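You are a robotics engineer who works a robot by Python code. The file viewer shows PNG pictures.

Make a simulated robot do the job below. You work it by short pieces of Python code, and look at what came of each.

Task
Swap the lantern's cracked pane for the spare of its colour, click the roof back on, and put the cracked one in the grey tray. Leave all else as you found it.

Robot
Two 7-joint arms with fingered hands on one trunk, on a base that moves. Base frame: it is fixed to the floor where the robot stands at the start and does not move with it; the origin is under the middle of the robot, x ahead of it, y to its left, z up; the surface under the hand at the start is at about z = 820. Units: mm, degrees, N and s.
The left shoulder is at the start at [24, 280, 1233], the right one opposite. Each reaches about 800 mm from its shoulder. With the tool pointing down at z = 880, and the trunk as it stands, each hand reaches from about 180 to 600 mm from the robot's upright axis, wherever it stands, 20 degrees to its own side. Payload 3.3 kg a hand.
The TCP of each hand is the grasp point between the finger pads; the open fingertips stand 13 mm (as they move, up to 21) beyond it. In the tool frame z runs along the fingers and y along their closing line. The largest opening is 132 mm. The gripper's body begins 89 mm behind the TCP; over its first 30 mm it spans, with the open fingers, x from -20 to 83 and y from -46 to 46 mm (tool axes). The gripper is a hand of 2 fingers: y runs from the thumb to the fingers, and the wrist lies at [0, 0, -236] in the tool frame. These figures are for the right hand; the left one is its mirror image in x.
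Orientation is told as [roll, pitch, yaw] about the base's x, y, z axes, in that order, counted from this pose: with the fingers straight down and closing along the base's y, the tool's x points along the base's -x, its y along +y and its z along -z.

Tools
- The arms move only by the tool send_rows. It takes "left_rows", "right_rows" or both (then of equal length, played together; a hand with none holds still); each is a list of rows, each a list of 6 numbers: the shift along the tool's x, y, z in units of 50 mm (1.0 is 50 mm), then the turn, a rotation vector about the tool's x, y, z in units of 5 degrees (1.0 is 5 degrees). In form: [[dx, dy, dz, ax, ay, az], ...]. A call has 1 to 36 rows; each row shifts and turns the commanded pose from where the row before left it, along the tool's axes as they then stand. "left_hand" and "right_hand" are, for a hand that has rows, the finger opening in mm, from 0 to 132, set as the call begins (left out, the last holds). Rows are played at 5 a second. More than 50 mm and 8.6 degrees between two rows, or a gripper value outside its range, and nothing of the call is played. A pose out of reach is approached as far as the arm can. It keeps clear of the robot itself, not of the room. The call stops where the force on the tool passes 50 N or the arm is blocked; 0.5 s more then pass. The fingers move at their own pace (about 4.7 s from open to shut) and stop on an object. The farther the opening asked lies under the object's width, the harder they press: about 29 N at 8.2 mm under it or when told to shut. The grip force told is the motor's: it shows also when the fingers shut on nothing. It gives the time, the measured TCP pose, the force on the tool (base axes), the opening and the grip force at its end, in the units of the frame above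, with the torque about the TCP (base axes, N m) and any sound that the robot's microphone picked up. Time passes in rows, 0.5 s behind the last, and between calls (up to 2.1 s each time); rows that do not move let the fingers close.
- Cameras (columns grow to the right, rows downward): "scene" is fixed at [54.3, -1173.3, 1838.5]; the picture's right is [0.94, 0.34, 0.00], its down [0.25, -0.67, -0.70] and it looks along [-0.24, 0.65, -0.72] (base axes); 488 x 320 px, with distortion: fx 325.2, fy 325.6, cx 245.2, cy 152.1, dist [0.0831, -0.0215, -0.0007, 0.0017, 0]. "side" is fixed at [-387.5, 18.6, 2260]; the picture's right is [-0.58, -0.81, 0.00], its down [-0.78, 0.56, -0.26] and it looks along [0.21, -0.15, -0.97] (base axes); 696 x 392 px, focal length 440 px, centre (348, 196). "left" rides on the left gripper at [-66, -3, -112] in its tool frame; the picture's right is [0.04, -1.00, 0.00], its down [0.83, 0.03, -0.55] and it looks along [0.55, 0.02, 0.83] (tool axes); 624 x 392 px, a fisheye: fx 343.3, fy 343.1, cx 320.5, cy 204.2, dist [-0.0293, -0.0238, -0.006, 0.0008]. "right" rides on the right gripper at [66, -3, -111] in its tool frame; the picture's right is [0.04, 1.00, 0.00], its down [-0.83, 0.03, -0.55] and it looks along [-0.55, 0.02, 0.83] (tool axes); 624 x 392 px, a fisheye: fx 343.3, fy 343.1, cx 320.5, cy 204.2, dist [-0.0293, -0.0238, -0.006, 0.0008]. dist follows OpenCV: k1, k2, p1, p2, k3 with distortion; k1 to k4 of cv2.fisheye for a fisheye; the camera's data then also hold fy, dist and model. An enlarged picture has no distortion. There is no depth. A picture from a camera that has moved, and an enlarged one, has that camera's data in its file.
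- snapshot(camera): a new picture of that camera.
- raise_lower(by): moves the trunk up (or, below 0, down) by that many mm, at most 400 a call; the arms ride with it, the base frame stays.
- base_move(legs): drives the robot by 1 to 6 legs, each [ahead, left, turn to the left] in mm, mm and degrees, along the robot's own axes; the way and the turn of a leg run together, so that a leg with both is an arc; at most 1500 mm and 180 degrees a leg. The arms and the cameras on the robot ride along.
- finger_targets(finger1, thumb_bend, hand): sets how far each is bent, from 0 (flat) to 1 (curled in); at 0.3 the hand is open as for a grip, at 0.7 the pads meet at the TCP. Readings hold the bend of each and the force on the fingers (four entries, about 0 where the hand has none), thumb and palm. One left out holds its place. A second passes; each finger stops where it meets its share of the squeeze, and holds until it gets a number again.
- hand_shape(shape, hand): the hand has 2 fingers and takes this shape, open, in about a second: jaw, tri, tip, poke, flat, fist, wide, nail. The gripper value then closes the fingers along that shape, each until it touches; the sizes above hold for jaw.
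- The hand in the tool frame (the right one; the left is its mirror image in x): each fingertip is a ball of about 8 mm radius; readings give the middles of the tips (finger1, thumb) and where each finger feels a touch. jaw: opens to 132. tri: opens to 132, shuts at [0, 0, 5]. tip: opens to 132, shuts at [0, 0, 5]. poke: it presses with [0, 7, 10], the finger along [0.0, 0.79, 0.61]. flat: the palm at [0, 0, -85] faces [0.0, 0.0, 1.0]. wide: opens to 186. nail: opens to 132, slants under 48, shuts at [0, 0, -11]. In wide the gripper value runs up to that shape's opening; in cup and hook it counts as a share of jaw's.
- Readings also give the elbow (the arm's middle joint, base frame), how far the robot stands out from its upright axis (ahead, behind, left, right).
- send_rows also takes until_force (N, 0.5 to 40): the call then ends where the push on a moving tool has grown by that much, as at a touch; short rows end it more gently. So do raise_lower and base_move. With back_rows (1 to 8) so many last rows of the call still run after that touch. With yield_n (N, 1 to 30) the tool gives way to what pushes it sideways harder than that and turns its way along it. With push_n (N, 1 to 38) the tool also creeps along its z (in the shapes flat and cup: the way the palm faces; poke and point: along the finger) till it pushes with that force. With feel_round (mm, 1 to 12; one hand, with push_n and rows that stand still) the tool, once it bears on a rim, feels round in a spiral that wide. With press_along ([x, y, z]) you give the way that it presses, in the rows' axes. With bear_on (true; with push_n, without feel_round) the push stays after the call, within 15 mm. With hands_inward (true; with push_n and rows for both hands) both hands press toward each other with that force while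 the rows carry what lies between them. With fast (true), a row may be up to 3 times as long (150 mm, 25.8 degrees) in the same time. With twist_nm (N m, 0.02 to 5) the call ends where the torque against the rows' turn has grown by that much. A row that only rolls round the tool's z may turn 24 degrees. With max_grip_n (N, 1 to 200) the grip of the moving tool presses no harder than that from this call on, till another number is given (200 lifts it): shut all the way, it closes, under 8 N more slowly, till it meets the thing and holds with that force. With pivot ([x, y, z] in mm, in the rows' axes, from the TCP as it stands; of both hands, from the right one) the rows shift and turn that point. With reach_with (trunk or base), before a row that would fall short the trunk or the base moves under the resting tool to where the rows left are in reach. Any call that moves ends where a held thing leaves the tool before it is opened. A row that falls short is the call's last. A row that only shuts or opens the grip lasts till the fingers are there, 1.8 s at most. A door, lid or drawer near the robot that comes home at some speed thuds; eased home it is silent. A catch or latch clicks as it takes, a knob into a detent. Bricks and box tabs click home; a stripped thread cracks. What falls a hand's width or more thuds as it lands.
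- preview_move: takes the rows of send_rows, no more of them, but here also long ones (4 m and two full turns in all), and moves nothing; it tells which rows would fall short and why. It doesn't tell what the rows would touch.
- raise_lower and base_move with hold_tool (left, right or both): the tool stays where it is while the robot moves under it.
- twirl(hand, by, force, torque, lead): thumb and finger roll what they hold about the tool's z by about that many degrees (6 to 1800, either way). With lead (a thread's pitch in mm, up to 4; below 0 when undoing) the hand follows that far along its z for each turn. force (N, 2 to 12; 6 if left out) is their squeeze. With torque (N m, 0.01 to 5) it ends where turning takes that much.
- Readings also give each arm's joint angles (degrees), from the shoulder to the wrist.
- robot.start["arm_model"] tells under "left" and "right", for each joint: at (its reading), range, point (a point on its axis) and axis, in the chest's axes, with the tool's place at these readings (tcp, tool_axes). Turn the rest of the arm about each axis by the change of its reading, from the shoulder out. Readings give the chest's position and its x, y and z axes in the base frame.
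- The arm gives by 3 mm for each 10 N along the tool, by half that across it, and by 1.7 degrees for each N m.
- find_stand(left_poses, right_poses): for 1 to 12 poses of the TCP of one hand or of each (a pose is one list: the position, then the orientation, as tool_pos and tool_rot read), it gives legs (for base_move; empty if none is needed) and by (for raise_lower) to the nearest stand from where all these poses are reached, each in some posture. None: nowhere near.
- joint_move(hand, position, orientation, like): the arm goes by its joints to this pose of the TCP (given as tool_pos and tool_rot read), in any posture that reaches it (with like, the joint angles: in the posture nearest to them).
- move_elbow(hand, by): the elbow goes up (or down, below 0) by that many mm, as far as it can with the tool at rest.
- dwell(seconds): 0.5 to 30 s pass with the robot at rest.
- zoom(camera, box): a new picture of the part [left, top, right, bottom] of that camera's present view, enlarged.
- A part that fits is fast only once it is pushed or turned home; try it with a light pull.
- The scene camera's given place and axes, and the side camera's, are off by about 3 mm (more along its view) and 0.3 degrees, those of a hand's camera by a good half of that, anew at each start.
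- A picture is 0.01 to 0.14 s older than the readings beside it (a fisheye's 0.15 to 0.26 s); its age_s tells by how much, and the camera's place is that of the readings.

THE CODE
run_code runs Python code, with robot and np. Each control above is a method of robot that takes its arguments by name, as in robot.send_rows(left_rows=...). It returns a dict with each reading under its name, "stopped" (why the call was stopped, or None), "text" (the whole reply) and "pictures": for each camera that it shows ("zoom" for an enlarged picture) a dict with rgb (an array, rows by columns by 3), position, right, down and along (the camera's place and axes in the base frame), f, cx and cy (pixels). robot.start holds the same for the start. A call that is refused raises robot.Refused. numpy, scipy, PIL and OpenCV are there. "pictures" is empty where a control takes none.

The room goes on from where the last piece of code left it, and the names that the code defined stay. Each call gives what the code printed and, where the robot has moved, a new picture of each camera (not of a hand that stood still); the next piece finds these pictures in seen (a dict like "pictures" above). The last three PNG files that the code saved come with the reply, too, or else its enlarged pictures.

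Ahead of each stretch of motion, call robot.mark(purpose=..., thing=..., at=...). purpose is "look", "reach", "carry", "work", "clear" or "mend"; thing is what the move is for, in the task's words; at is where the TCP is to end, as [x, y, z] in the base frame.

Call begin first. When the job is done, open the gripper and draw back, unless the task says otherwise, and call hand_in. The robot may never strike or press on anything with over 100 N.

Request:
begin()

```text
The code runs in /workdir/runs/start0.
time_s: 0.0
left_tool_pos: [297.4, 280.4, 1084.1]
left_tool_rot: [0.0, -0.1, 0.2]
left_contact_force: [0.1, -1.0, -1.0]
left_wrist_torque: [-0.01, -0.02, 0.01]
left_gripper_width: 131.9
left_finger_force: 0.1
left_shape: jaw
left_bend: [0.3, 0.3]
left_finger forces: [0.0, 0.0, 0.1, 0.1, 0.0, 0.1]
left_fingertips: [[-0.3, 73.7, 5.4], [-0.3, -75.1, 4.8]]
left_joint angles: [134.6, 44.3, -105.1, 128.8, -83.6, 33.8, -97.7]
left_elbow: [191.8, 460.2, 1383.3]
right_tool_pos: [284.7, 14.9, 1130.8]
right_tool_rot: [-0.1, 0.2, 0.0]
right_contact_force: [-0.6, -0.3, 0.4]
right_wrist_torque: [0.0, -0.02, -0.01]
right_gripper_width: 131.7
right_finger_force: 0.0
right_shape: jaw
right_bend: [0.3, 0.3]
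right_finger forces: [0.1, 0.1, 0.0, 0.1, 0.1, 0.0]
right_fingertips: [[0.1, 73.9, 5.3], [0.4, -73.7, 5.1]]
right_joint angles: [132.6, -11.2, -89.7, 86.2, -83.7, 41.1, 99.9]
right_elbow: [233.8, -196.2, 1420.0]
trunk travel left (down, up): [-514.0, 247.0]
robot x, y, heading: [-0.6, -1.5, -0.2]
stands out: [390.0, 280.0, 533.0, 339.0]
chest position: [7.4, 1.6, 1232.2]
chest axes: [[0.9998, 0.0, -0.0198], [0.0, 1.0, -0.0017], [0.0198, 0.0017, 0.9998]]
at 0 s; pictures: scene, right, left, side
```

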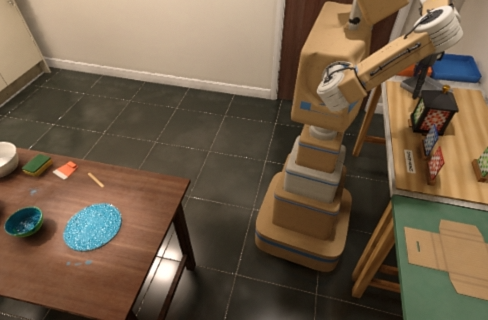

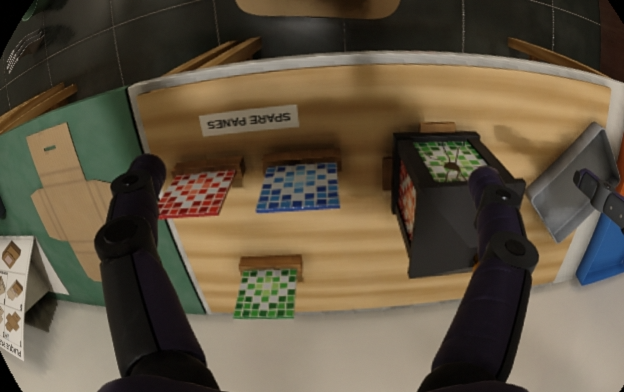

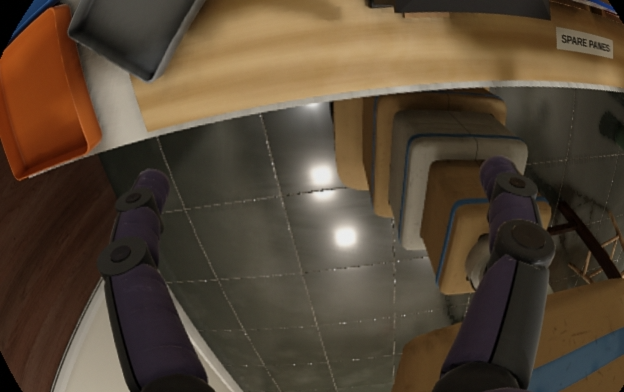

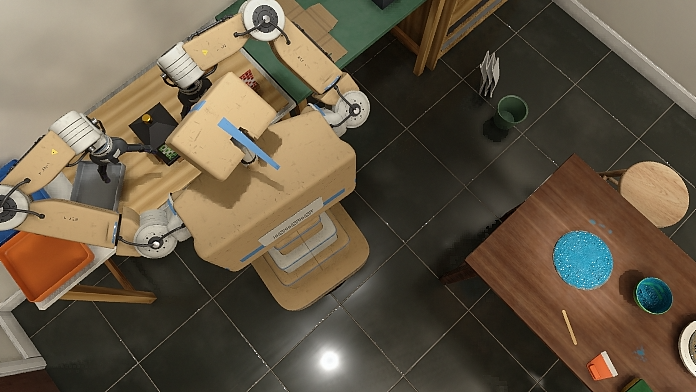

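```python
from PIL import Image
import json
print(robot.start.keys())
for k,p in robot.start['pictures'].items():
    print(k,{a:(b if a!='rgb' else b.shape) for a,b in p.items()})
def sv(p,n): Image.fromarray(p['rgb']).save(n)
z1=robot.zoom(camera='right',box=[370,100,550,290]);
print(z1.keys()); print({a:(b if a!='rgb' else b.shape) for a,b in z1['pictures']['zoom'].items()})
z2=robot.zoom(camera='scene',box=[380,50,488,200])
z3=robot.zoom(camera='side',box=[60,80,220,220])
```

```text
dict_keys(['stopped', 'text', 'time_s', 'left_tool_pos', 'left_tool_rot', 'left_contact_force', 'left_wrist_torque', 'left_gripper_width', 'left_finger_force', 'left_shape', 'left_bend', 'left_finger forces', 'left_fingertips', 'left_joint angles', 'left_elbow', 'right_tool_pos', 'right_tool_rot', 'right_contact_force', 'right_wrist_torque', 'right_gripper_width', 'right_finger_force', 'right_shape', 'right_bend', 'right_finger forces', 'right_fingertips', 'right_joint angles', 'right_elbow', 'trunk travel left (down, up)', 'robot x, y, heading', 'stands out', 'chest position', 'chest axes', 'pictures', 'arm_model'])
scene {'position': array([   54.3, -1173.3,  1838.5]), 'right': array([0.939 , 0.3438, 0.    ]), 'down': array([ 0.2467, -0.6739, -0.6964]), 'along': array([-0.2394,  0.654 , -0.7176]), 'f': 325.2, 'cx': 245.2, 'cy': 152.1, 'fy': 325.6, 'dist': array([ 0.0831, -0.0215, -0.0007,  0.0017,  0.    ]), 'model': 'radial', 'age_s': 0.082, 'rgb': (320, 488, 3)}
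right {'position': array([ 218.5,   11. , 1243.1]), 'right': array([-0.0406,  0.9992, -0.0018]), 'down': array([0.8324, 0.0348, 0.5531]), 'along': array([ 0.5528,  0.0209, -0.8331]), 'f': 343.3, 'cx': 320.5, 'cy': 204.2, 'fy': 343.1, 'dist': array([-0.0293, -0.0238, -0.006 ,  0.0008]), 'model': 'fisheye', 'age_s': 0.236, 'rgb': (392, 624, 3)}
left {'position': array([ 364.7,  278.2, 1195.6]), 'right': array([-4.080e-02, -9.992e-01, -1.000e-04]), 'down': array([-0.8315,  0.0339,  0.5546]), 'along': array([-0.5541,  0.0227, -0.8321]), 'f': 343.3, 'cx': 320.5, 'cy': 204.2, 'fy': 343.1, 'dist': array([-0.0293, -0.0238, -0.006 ,  0.0008]), 'model': 'fisheye', 'age_s': 0.198, 'rgb': (392, 624, 3)}
side {'position': array([-387.5,   18.6, 2260. ]), 'right': array([-0.5841, -0.8117,  0.    ]), 'down': array([-0.7844,  0.5644, -0.2573]), 'along': array([ 0.2088, -0.1503, -0.9663]), 'f': 439.7, 'cx': 348.0, 'cy': 196.0, 'age_s': 0.097, 'rgb': (392, 696, 3)}
dict_keys(['stopped', 'text', '2.57 times; it has an f, cx and cy of its own', 'pictures'])
{'position': array([ 218.5,   11. , 1243.1]), 'right': array([-0.0406,  0.9992, -0.0018]), 'down': array([0.8324, 0.0348, 0.5531]), 'along': array([ 0.5528,  0.0209, -0.8331]), 'f': 880.6, 'cx': -128.0, 'cy': 344.3, 'age_s': 0.236, 'rgb': (624, 624, 3)}
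at 0 s; pictures: 002_zoom.png, 003_zoom.png, 004_zoom.png
```

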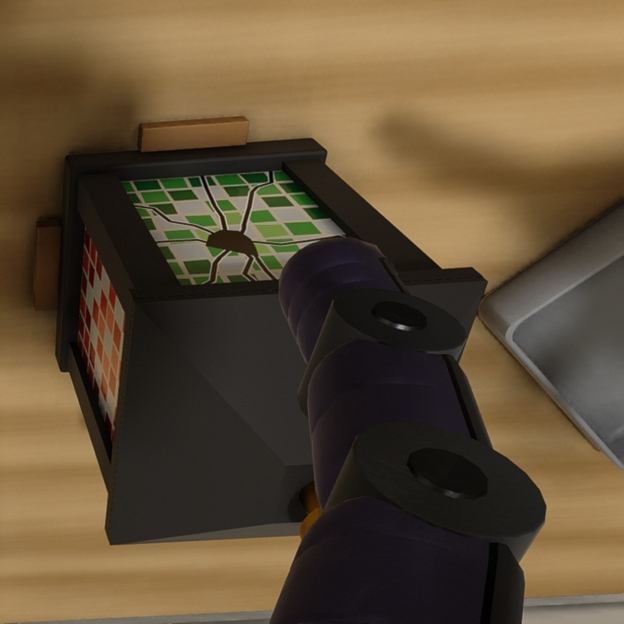

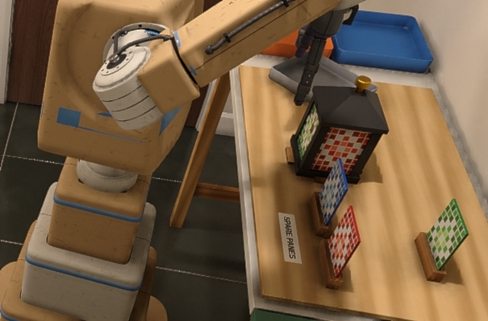

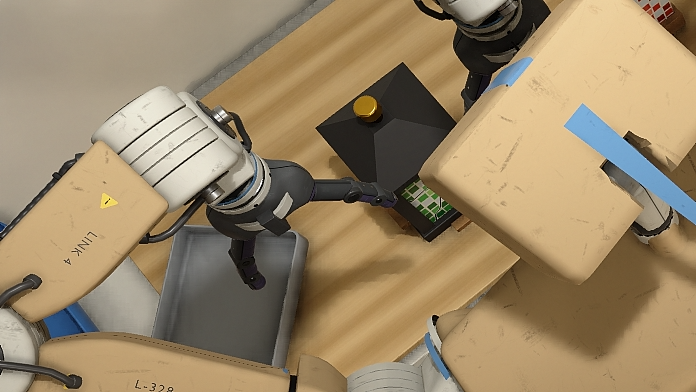

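```python
Z={}
def zm(name,cam,box):
    r=robot.zoom(camera=cam,box=box); p=r['pictures']['zoom']; Z[name]=p
    print(name,p['rgb'].shape,p['f'],p['cx'],p['cy'])
    return p
def big(p,n,s=2):
    im=Image.fromarray(p['rgb']); im.resize((im.width*s,im.height*s),Image.LANCZOS).save(n)
Z['r1']=z1['pictures']['zoom'];Z['s1']=z2['pictures']['zoom'];Z['d1']=z3['pictures']['zoom']
big(zm('s2','scene',[395,80,475,140]),'a.png')
big(zm('d2','side',[115,95,205,175]),'b.png')
big(zm('s3','scene',[410,125,488,190]),'c.png')
```

```text
s2 (321, 488, 3) 1773.2 -759.7 384.2
d2 (392, 696, 3) 2154.7 1269.2 494.9
s3 (321, 488, 3) 1643.7 -753.0 133.5
at 0 s; pictures: a.png, b.png, c.png
```

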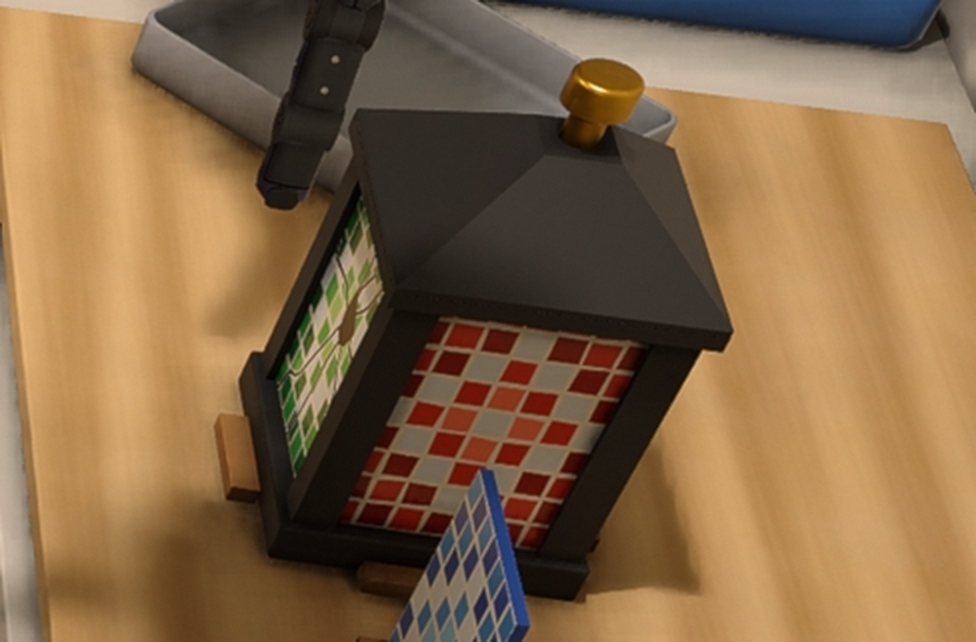

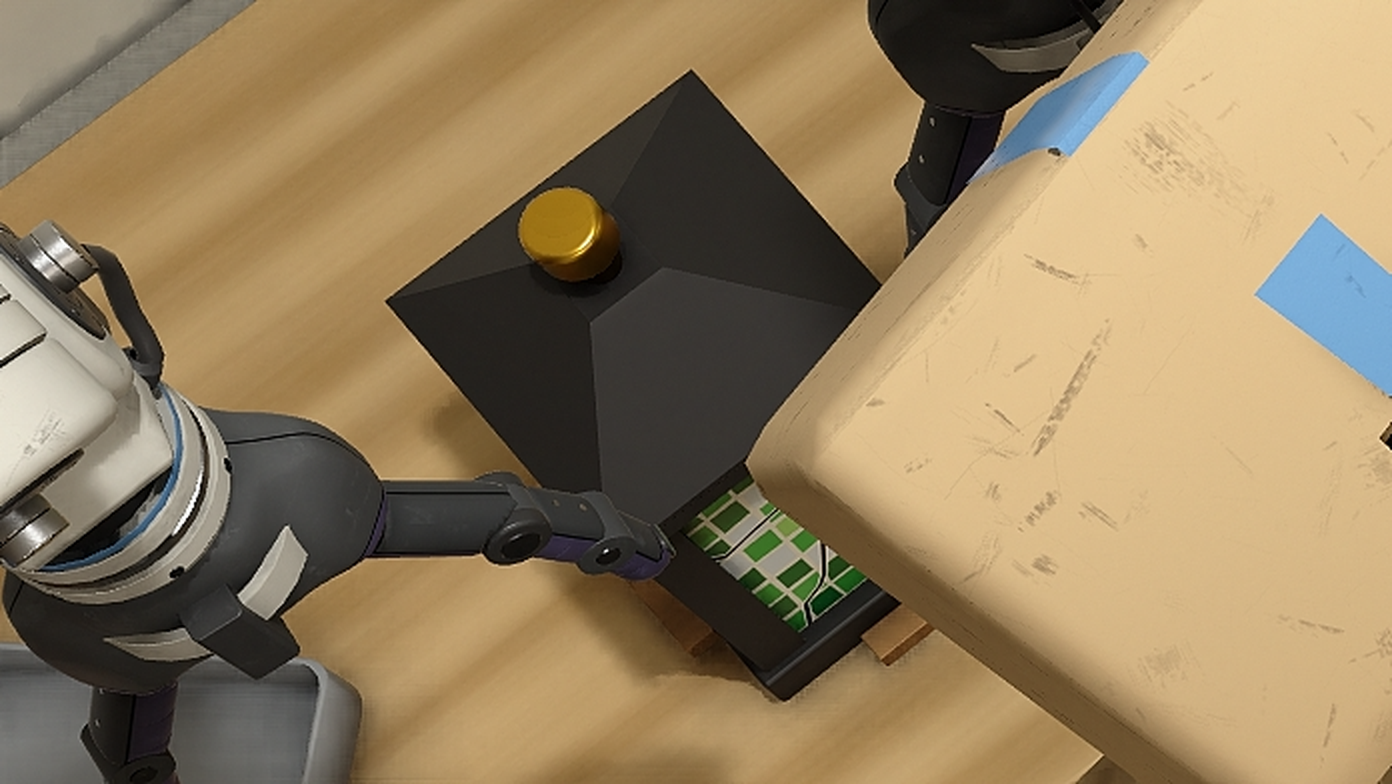

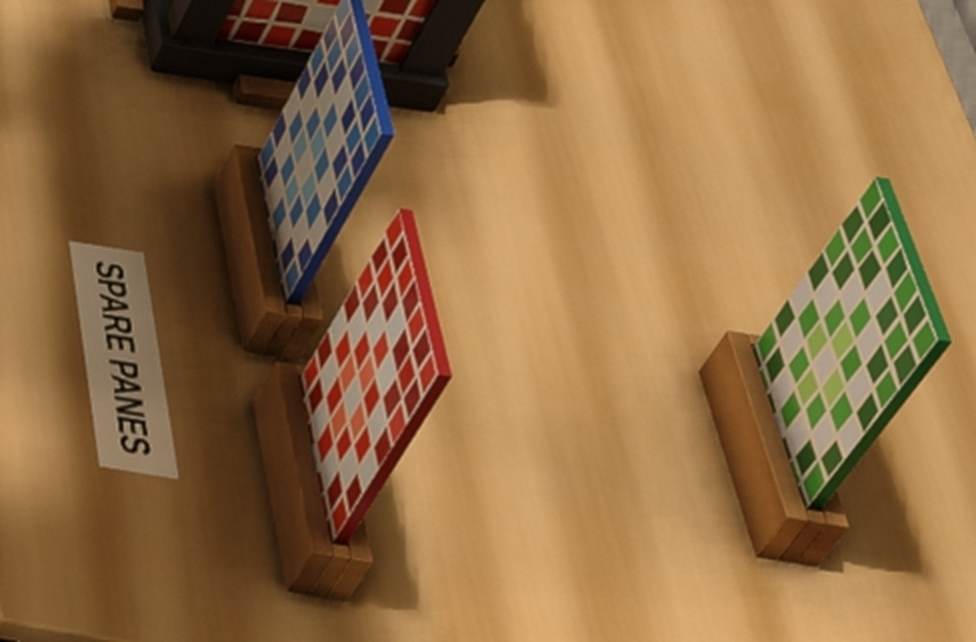

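```python
import cv2
def ray(p,u,v):
    if p.get('model')=='fisheye':
        K=np.array([[p['f'],0,p['cx']],[0,p['fy'],p['cy']],[0,0,1.]])
        x,y=cv2.fisheye.undistortPoints(np.array([[[u,v]]],float),K,np.array(p['dist'],float))[0,0]
    elif p.get('model')=='radial':
        K=np.array([[p['f'],0,p['cx']],[0,p['fy'],p['cy']],[0,0,1.]])
        x,y=cv2.undistortPoints(np.array([[[u,v]]],float),K,np.array(p['dist'],float))[0,0]
    else:
        x=(u-p['cx'])/p['f'];y=(v-p['cy'])/p['f']
    d=x*np.array(p['right'])+y*np.array(p['down'])+np.array(p['along'])
    return np.array(p['position'],float),d/np.linalg.norm(d)
def proj(p,P):
    P=np.array(P,float)-p['position']; c=np.array([P@p['right'],P@p['down'],P@p['along']])
    if p.get('model')=='fisheye':
        K=np.array([[p['f'],0,p['cx']],[0,p['fy'],p['cy']],[0,0,1.]])
        return cv2.fisheye.distortPoints((c[:2]/c[2]).reshape(1,1,2),K,np.array(p['dist'],float))[0,0]
    return np.array([p['cx']+p['f']*c[0]/c[2],p['cy']+p['f']*c[1]/c[2]])
def tri(*obs):
    A=np.zeros((3,3));b=np.zeros(3);R=[]
    for p,u,v in obs:
        o,d=ray(p,u,v);M=np.eye(3)-np.outer(d,d);A+=M;b+=M@o;R.append((o,M))
    X=np.linalg.solve(A,b)
    return X.round(1),[round(float(np.linalg.norm(M@(X-o))),1) for o,M in R]
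def onz(p,u,v,z):
    o,d=ray(p,u,v);return (o+d*(z-o[2])/d[2]).round(1)
s2,d2,r1,s3=Z['s2'],Z['d2'],Z['r1'],Z['s3']
print('knob top',tri((s2,607/2,78/2),(d2,562/2,225/2)))
print('roof far right(+x,-y)',tri((s2,733/2,331/2),(d2,691/2,70/2),(r1,108,544)))
print('roof far left(+x,+y)',tri((s2,672/2,147/2),(d2,386/2,299/2)))
print('roof near right',tri((s2,395/2,288/2),(r1,132,300)))
print('roof near left',tri((s2,357/2,109/2),(r1,487,281)))
print('base near right top',tri((s2,271/2,534/2),(r1,67,157)))
print('base near left top',tri((s2,251/2,352/2),(r1,326,151),(d2,775/2,686/2)))
print('base near right bottom',onz(s2,268/2,557/2,820),'far right',onz(s2,577/2,600/2,820), onz(d2,783/2,701/2,820))
big(zm('r2','right',[215,235,325,335]),'a.png')
big(zm('r3','right',[380,110,500,230]),'b.png')
big(zm('r4','right',[140,90,360,250]),'c.png')
```

```text
knob top (array([ 429. ,  180. , 1042.8]), [1.9, 1.9])
roof far right(+x,-y) (array([496.7, 126. , 976.2]), [3.4, 1.9, 3.2])
roof far left(+x,+y) (array([482.3, 247.1, 978.2]), [1.7, 1.7])
roof near right (array([374.5, 108.3, 978.8]), [2.6, 2.6])
roof near left (array([361.1, 228.5, 979.3]), [2.2, 2.2])
base near right top (array([372.7, 108.3, 850.5]), [2.7, 2.7])
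base near left top (array([362.8, 229.6, 850.5]), [3.0, 1.4, 2.1])
base near right bottom [384.4 133.5 820. ] far right [506.6 149.8 820. ] [370.1 234.8 820. ]
r2 (624, 624, 3) 1774.7 599.3 -140.1
r3 (624, 624, 3) 1456.4 -255.9 481.7
r4 (624, 624, 3) 843.9 522.0 413.6
at 0 s; pictures: a.png, b.png, c.png
```

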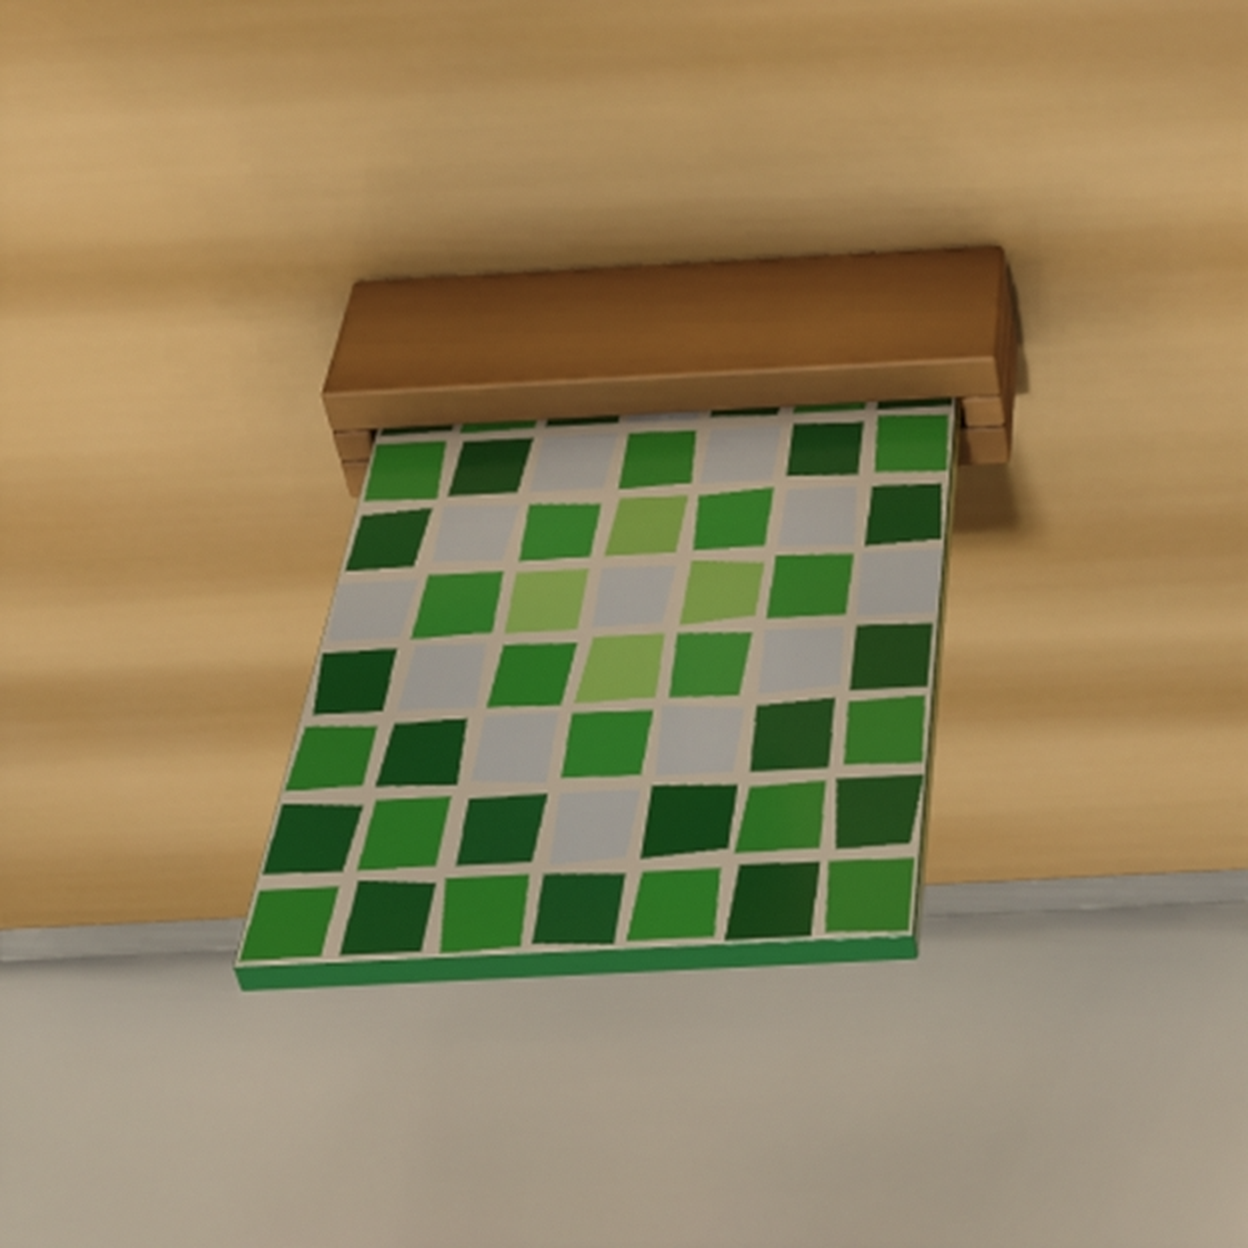

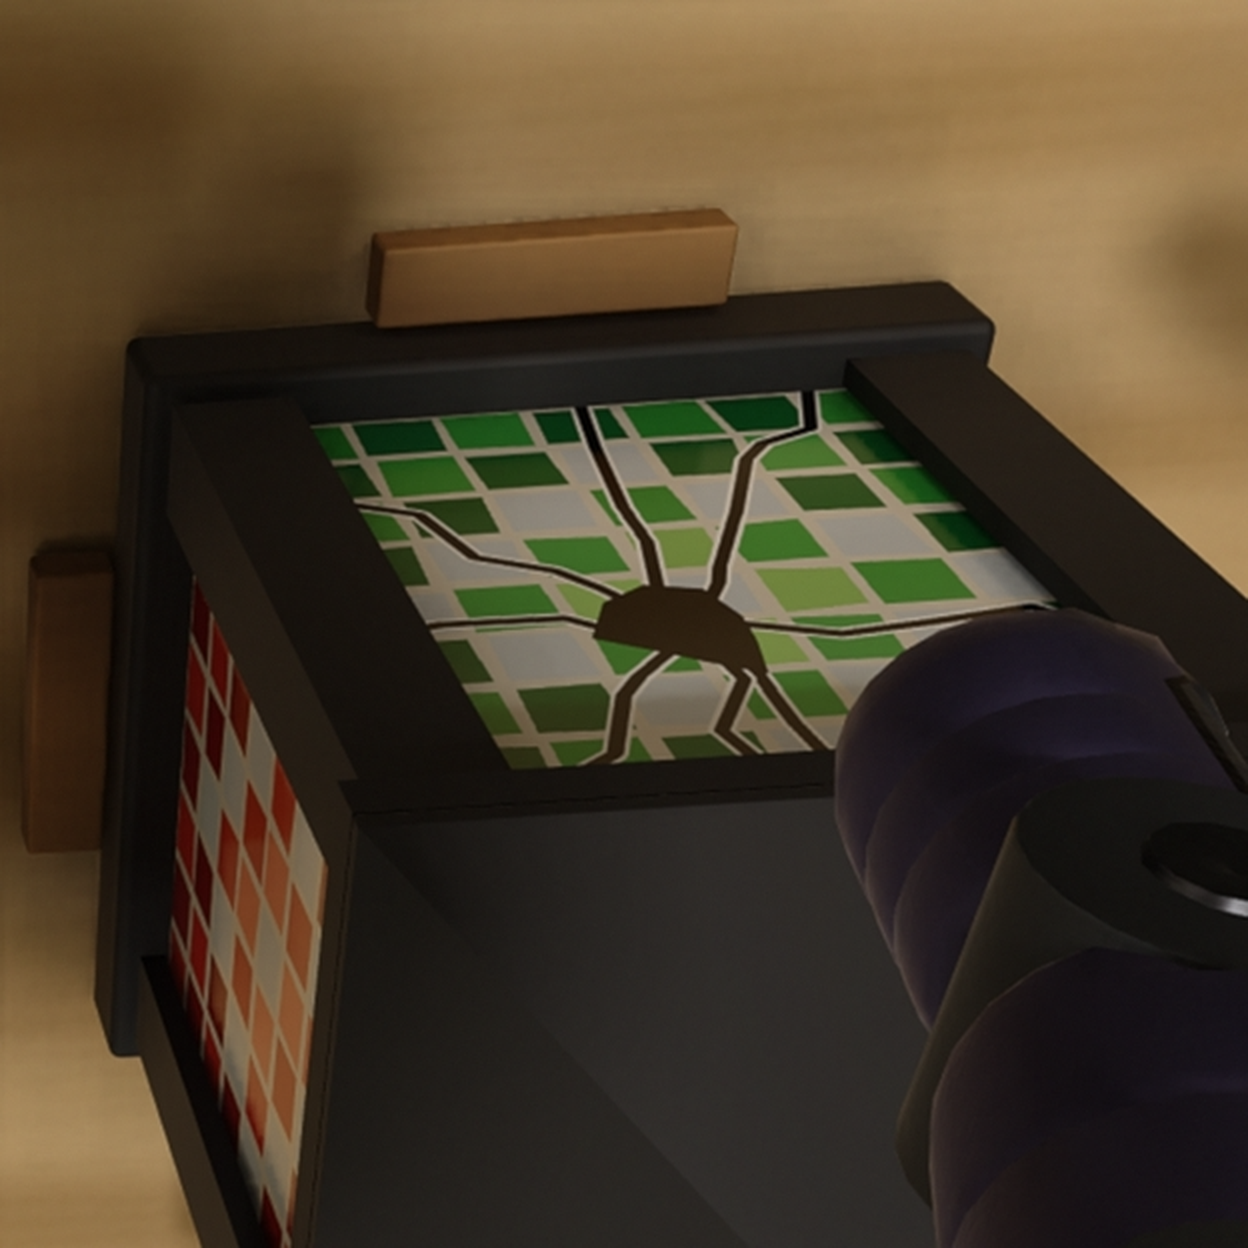

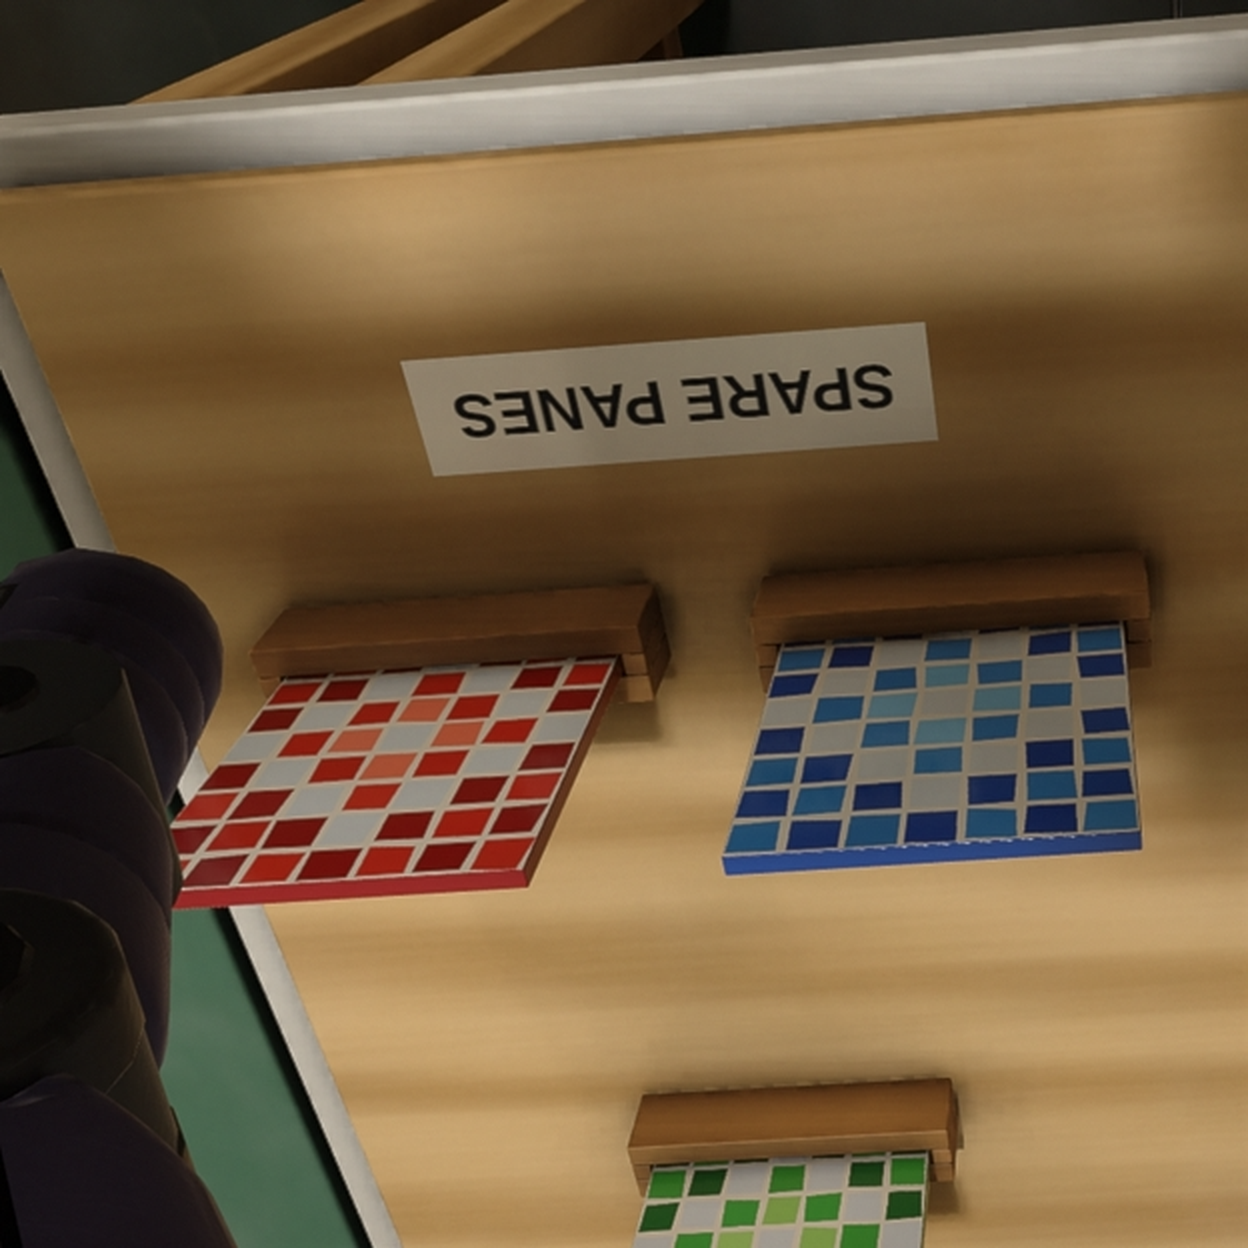

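```python
r2,r3,r4=Z['r2'],Z['r3'],Z['r4']
def T(*o): return tri(*[(p,u/2,v/2) for p,u,v in o])
print('spare top near -y',T((r2,235,965),(s3,939,344)))
print('spare top far -y',T((r2,242,991),(s3,951,343)))
print('spare top near +y',T((r2,914,934),(s3,877,178)))
print('spare top far +y',T((r2,918,958),(s3,889,179)))
print('holder near top -y',T((r2,323,393),(s3,785,517)))
print('holder near top +y',T((r2,994,357),(s3,727,332)))
print('holder near bot -y',T((r2,356,282),(s3,757,556)))
print('holder near bot +y',T((r2,1002,246),(s3,699,372)))
print('spare at holder -y',T((r2,377,431),(s3,809,506)))
print('spare at holder +y',T((r2,955,399),(s3,754,345)))
print('label',T((r4,401,362),(s3,100,466)),T((r4,925,322),(s3,69,241)),T((r4,938,440),(s3,143,251)),T((r4,434,476),(s3,179,478)))
print('blue top',T((r4,724,857),(s3,381,136)),'red top',T((r4,528,871),(s3,400,209)))
print('post near right bottom',T((r3,175,405),(s2,289,518)))
print('pane vis bottom left(+y)',T((r3,846,390),(s2,277,377)))
big(zm('d3','side',[50,140,150,230]),'a.png')
big(zm('r5','right',[500,100,624,260]),'b.png')
big(zm('l1','left',[40,0,240,120]),'c.png')
print(robot.start['arm_model'])
```

```text
spare top near -y (array([612.4, -97.4, 952.5]), [2.8, 2.8])
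spare top far -y (array([616. , -96.6, 953.7]), [2.7, 2.7])
spare top near +y (array([601.8,  -9.6, 953.2]), [3.0, 3.0])
spare top far +y (array([605.9,  -9.1, 953.6]), [2.9, 2.9])
holder near top -y (array([ 603. , -104.6,  858.6]), [2.7, 2.7])
holder near top +y (array([591.9,  -4.4, 858.2]), [2.8, 2.8])
holder near bot -y (array([ 603.4, -104.5,  834.6]), [3.2, 3.2])
holder near bot +y (array([591.9,  -4.4, 834. ]), [2.9, 2.9])
spare at holder -y (array([610.9, -97. , 859.4]), [3.5, 3.5])
spare at holder +y (array([600.5, -10. , 859. ]), [3.2, 3.2])
label (array([ 361.3, -142.3,  835. ]), [2.3, 2.3]) (array([345.8, -13.5, 835.6]), [2.1, 2.1]) (array([375.3, -10.1, 836.4]), [2.2, 2.2]) (array([ 390.9, -138.7,  835.3]), [2.5, 2.5])
blue top (array([423.9, -48.1, 953.1]), [2.2, 2.2]) red top (array([429.1, -89.5, 953.4]), [2.4, 2.4])
post near right bottom (array([378.5, 114.2, 856.2]), [1.9, 1.9])
pane vis bottom left(+y) (array([372.3, 208.1, 856.8]), [2.1, 2.1])
d3 (392, 696, 3) 1915.3 1428.2 243.9
r5 (624, 624, 3) 726.7 -425.1 401.1
l1 (624, 624, 3) 468.7 738.6 641.0
{'left': {'at': [134.55, 44.34, -105.11, 128.76, -83.58, 33.76, -97.75], 'range': [[-66.0, 170.0], [-23.0, 147.0], [-147.0, 147.0], [2.0, 144.0], [-84.0, 84.0], [-115.0, 115.0], [-172.0, 172.0]], 'point': [[16.2, 212.1, 1.3], [16.2, 278.2, 1.4], [60.6, 339.2, 45.4], [182.9, 461.9, 156.5], [245.2, 271.8, 154.7], [285.5, 277.3, 96.7], [286.7, 277.4, 41.7]], 'axis': [[0.0, -1.0, -0.0017], [-0.7038, -0.0012, 0.7104], [-0.5081, -0.6981, -0.5045], [0.55, 0.1879, -0.8138], [-0.8112, -0.1117, -0.574], [-0.136, 0.9907, -0.0005], [-0.0221, -0.0025, 0.9998]], 'slides': [False, False, False, False, False, False, False], 'tcp': [290.7, 277.9, -139.6], 'tool_axes': [[-0.9998, -0.0012, -0.0221], [-0.0013, 1.0, 0.0025],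 [0.0221, 0.0025, -0.9998]]}, 'right': {'at': [132.64, -11.23, -89.73, 86.2, -83.71, 41.12, 99.9], 'range': [[-66.0, 170.0], [-23.0, 147.0], [-147.0, 147.0], [2.0, 144.0], [-84.0, 84.0], [-115.0, 115.0], [-172.0, 172.0]], 'point': [[16.2, -216.2, 0.5], [16.2, -282.3, 0.4], [79.0, -265.4, 58.7], [221.6, -198.1, 191.1], [222.7, 1.9, 193.8], [269.7, 10.0, 141.5], [270.9, 10.1, 86.5]], 'axis': [[0.0, -1.0, -0.0017], [0.6797, 0.0012, -0.7335], [0.7195, 0.1936, 0.667], [-0.679, -0.0059, 0.7341], [0.7276, 0.1283, 0.6739], [-0.1719, 0.9851, -0.0019], [0.0218, 0.0019, -0.9998]], 'slides': [False, False, False, False, False, False, False], 'tcp': [274.9, 10.5, -94.8], 'tool_axes': [[-0.9998, -0.0001, -0.0218], [-0.0001, 1.0, 0.0019], [0.0218, 0.0019, -0.9998]]}}
at 0 s; pictures: a.png, b.png, c.png
```

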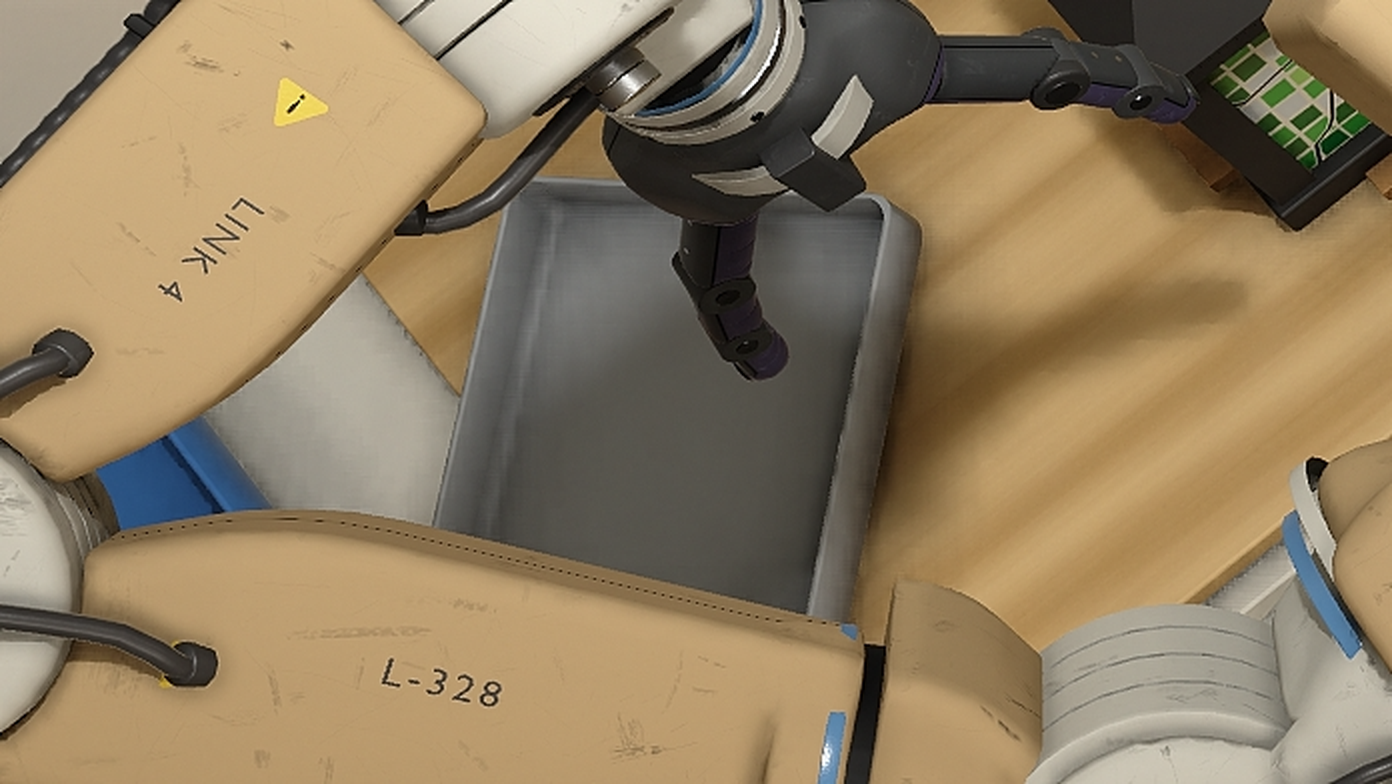

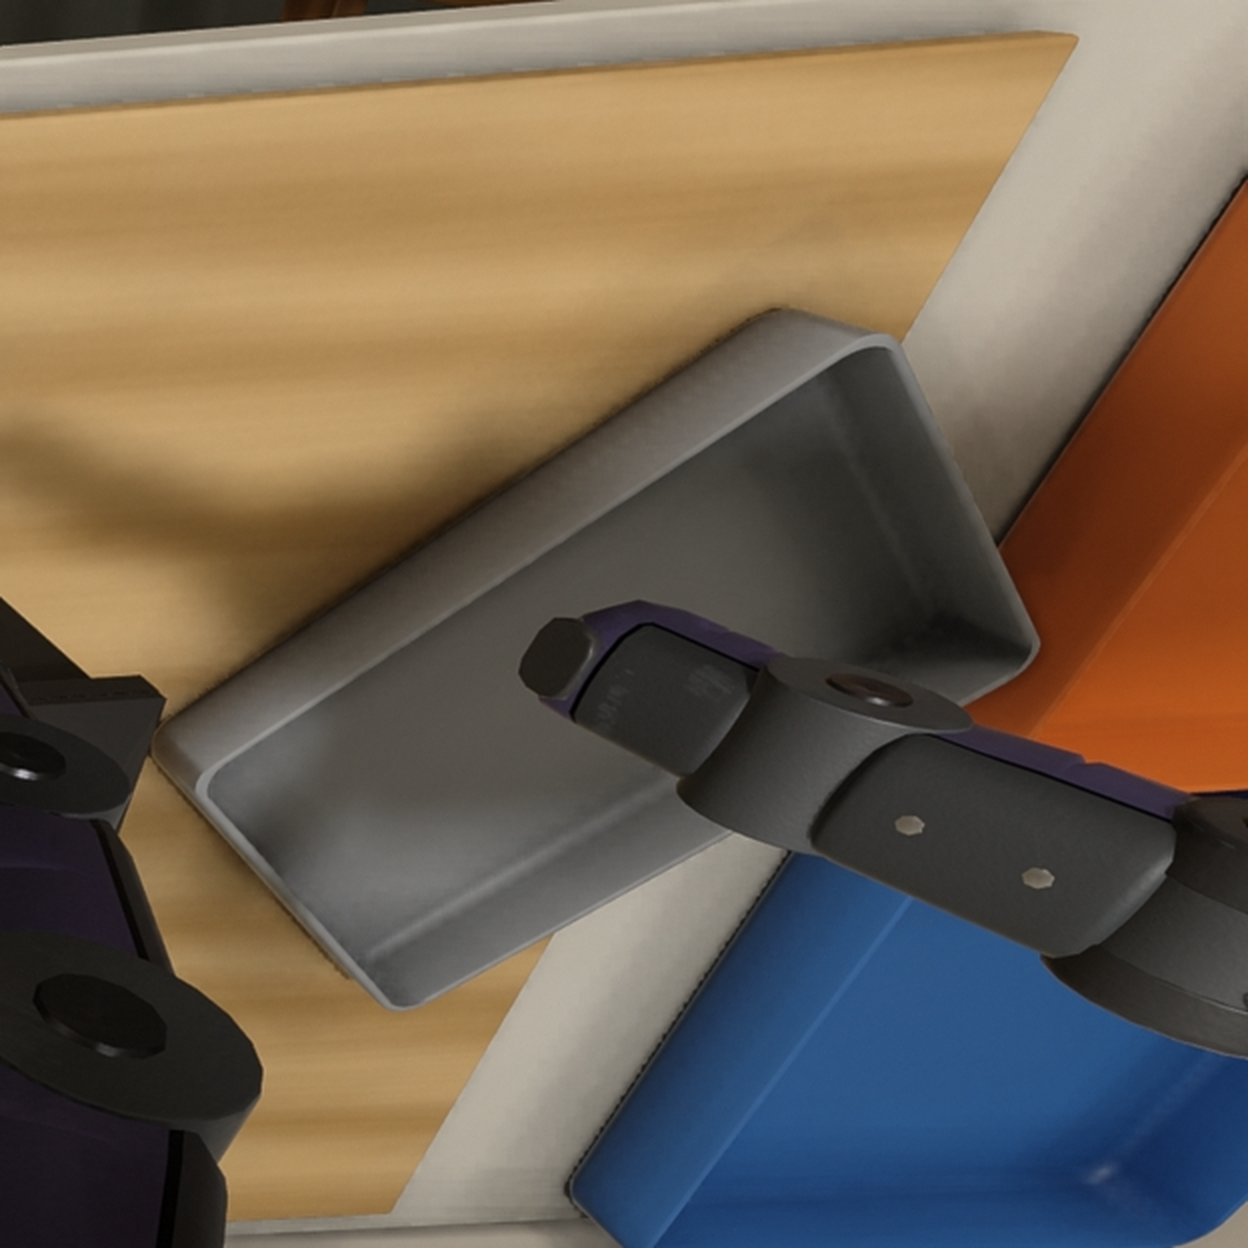

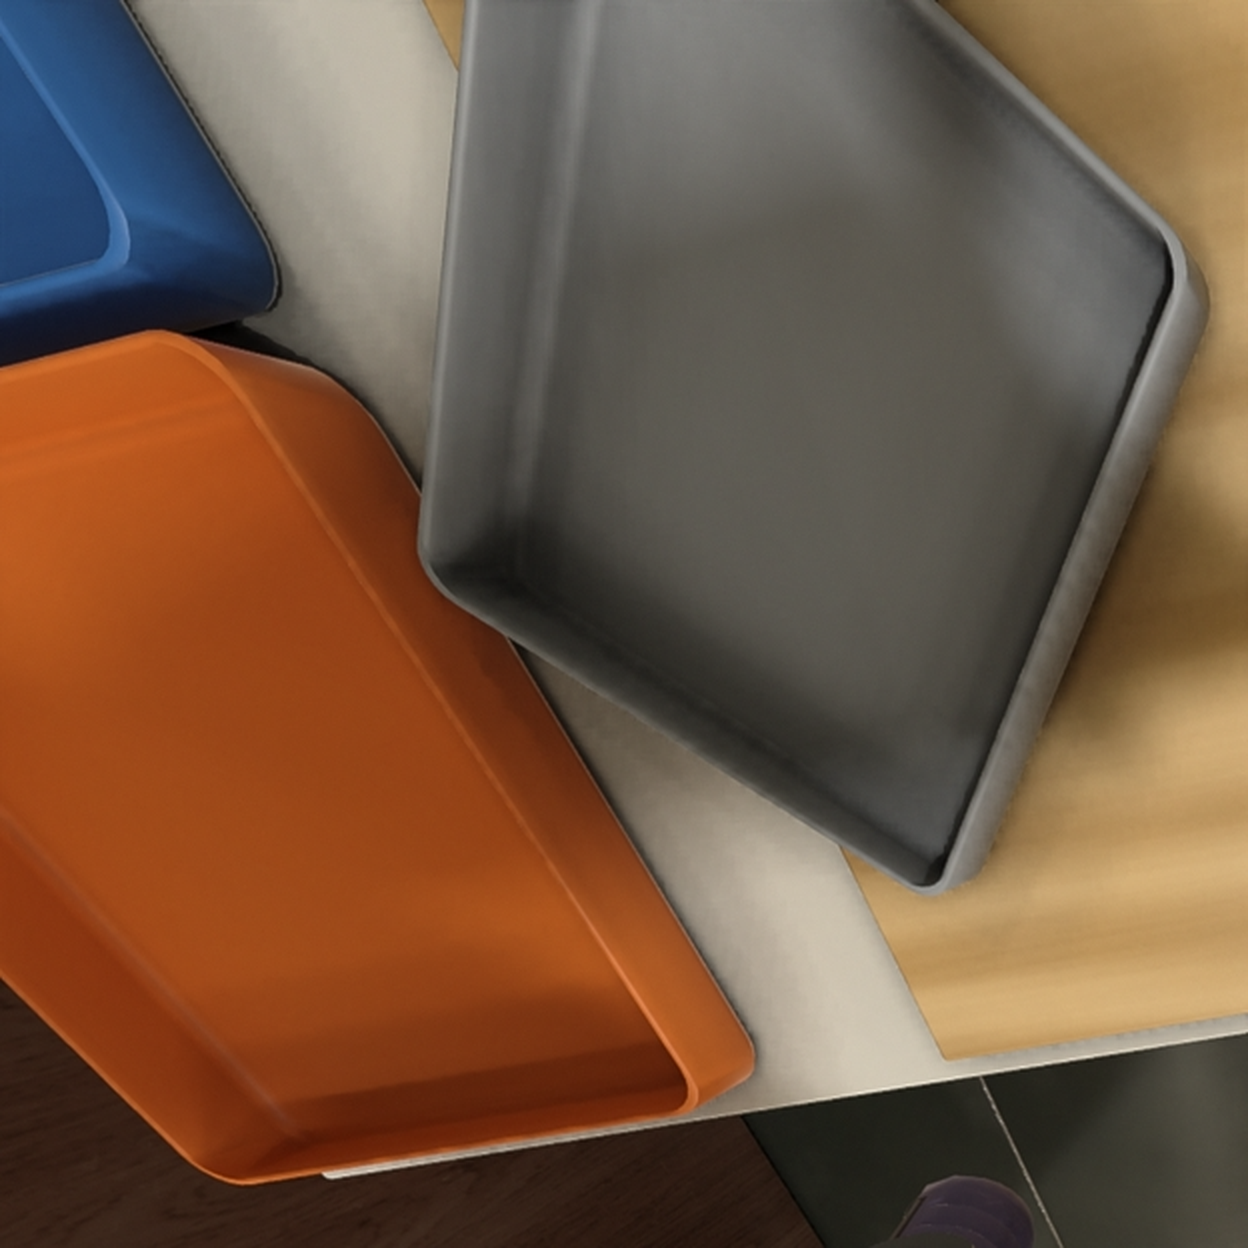

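```python
d3,r5,l1=Z['d3'],Z['r5'],Z['l1']
print('tray A',T((d3,885,198),(r5,200,788),(l1,1180,250)))
print('tray B',T((r5,888,338),(l1,935,892)))
print('tray C',T((r5,1038,655),(l1,425,572)))
print('tray D',T((d3,515,180),(r5,398,1008)))
print('tray A bottom',T((d3,920,228),(r5,153,742),(l1,1208,305)))
print('board corner',T((r5,1078,37),(l1,945,1058)))
from scipy.spatial.transform import Rotation as Rot, Slerp
R0=np.diag([-1.,1,-1])
def RM(rpy): return Rot.from_euler('xyz',rpy,degrees=True).as_matrix()@R0
def RPY(R): return Rot.from_matrix(R@R0.T).as_euler('xyz',degrees=True)
last=robot.start
for name,kw in [('L knob y0',dict(left_poses=[[429,179,1035,0,0,6.6],[429,179,1100,0,0,6.6]])),
 ('L knob -83',dict(left_poses=[[429,179,1035,0,0,-83.4],[429,179,1100,0,0,-83.4]])),
 ('L pane -83',dict(left_poses=[[380,172,955,0,0,-83.4],[380,172,1090,0,0,-83.4]])),
 ('L pane 96',dict(left_poses=[[380,172,955,0,0,96.6],[380,172,1090,0,0,96.6]])),
 ('R knob',dict(right_poses=[[429,179,1035,0,0,6.6],[429,179,1100,0,0,6.6]])),
 ('R knob96',dict(right_poses=[[429,179,1035,0,0,96.6],[429,179,1100,0,0,96.6]])),
 ('R pane 96',dict(right_poses=[[380,172,955,0,0,96.6],[380,172,1090,0,0,96.6]])),
 ('R pane -83',dict(right_poses=[[380,172,955,0,0,-83.4],[380,172,1090,0,0,-83.4]])),
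 ('R spare 96',dict(right_poses=[[609,-53,940,0,0,96.6],[609,-53,1000,0,0,96.6]])),
 ('R spare -83',dict(right_poses=[[609,-53,940,0,0,-83.4],[609,-53,1000,0,0,-83.4]])),
 ('L spare -83',dict(left_poses=[[609,-53,940,0,0,-83.4],[609,-53,1000,0,0,-83.4]])),
 ]:
    try: print(name,robot.find_stand(**kw)['text'])
    except Exception as e: print(name,e)
```

```text
tray A (array([452.3, 349.2, 861.2]), [1.4, 0.7, 1.2])
tray B (array([307.4, 460.3, 865.8]), [0.0, 0.0])
tray C (array([397.7, 579.2, 858.3]), [0.4, 0.4])
tray D (array([546. , 465.1, 854.8]), [0.8, 0.8])
tray A bottom (array([449.6, 349.5, 835. ]), [2.1, 2.4, 2.2])
board corner (array([240.1, 497.1, 831.6]), [0.9, 0.9])
L knob y0 legs: []
by: 0.0
L knob -83 legs: []
by: 0.0
L pane -83 legs: []
by: 0.0
L pane 96 legs: []
by: 0.0
R knob legs: [[75.0, 225.0, 0.0]]
by: 0.0
R knob96 legs: [[75.0, 225.0, 0.0]]
by: 0.0
R pane 96 legs: [[75.0, 75.0, 0.0], [0.0, 0.0, 15.0]]
by: 0.0
R pane -83 legs: [[0.0, 225.0, 0.0]]
by: 0.0
R spare 96 legs: [[150.0, 150.0, 0.0]]
by: -100.0
R spare -83 legs: [[150.0, 150.0, 0.0]]
by: -100.0
L spare -83 legs: [[0.0, 0.0, -60.0]]
by: 0.0
at 0 s; pictures: scene, side
```

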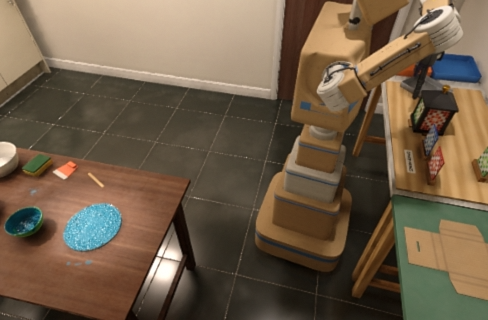

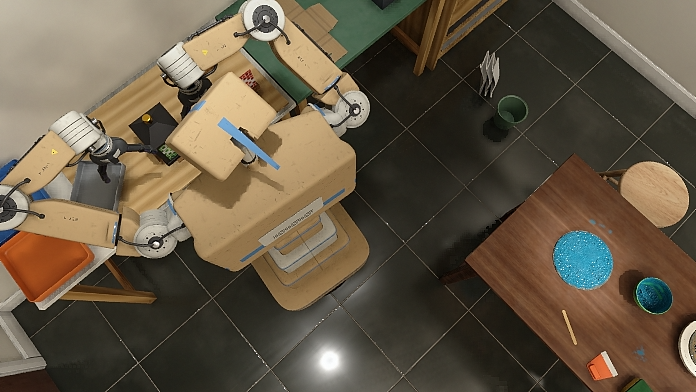

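```python
P0=robot.start['pictures']
print('trestle R foot',onz(P0['right'],260,40,0),onz(P0['right'],235,42,0),'L foot',onz(P0['right'],509,41,0))
print('base front',onz(P0['right'],320,18,200),onz(P0['right'],320,18,100))
print('board far edge',onz(r2,0,932/2,835),onz(r2,624,869/2,835),'table far',onz(r2,0,965/2,820))
print('table near edge',onz(r4,0,117/2,820),onz(r4,624,14/2,820))
big(zm('s4','scene',[230,60,430,310]),'a.png')
big(zm('r6','right',[150,0,420,100]),'b.png')
big(zm('l2','left',[310,0,624,300]),'c.png')
```

```text
trestle R foot [ 349.6 -201.9    0. ] [ 353.8 -294.6    0. ] L foot [242.  751.7   0. ]
base front [257.6   9.2 200. ] [261.3   9.  100. ]
board far edge [ 758.  -182.2  835. ] [731.2  39.7 835. ] table far [ 787.4 -190.7  820. ]
table near edge [ 309.  -232.1  820. ] [275.   59.1 820. ]
s4 (321, 488, 3) 423.6 159.9 118.9
r6 (624, 624, 3) 618.8 407.1 653.7
l2 (624, 624, 3) 240.5 108.0 515.6
at 0 s; pictures: a.png, b.png, c.png
```

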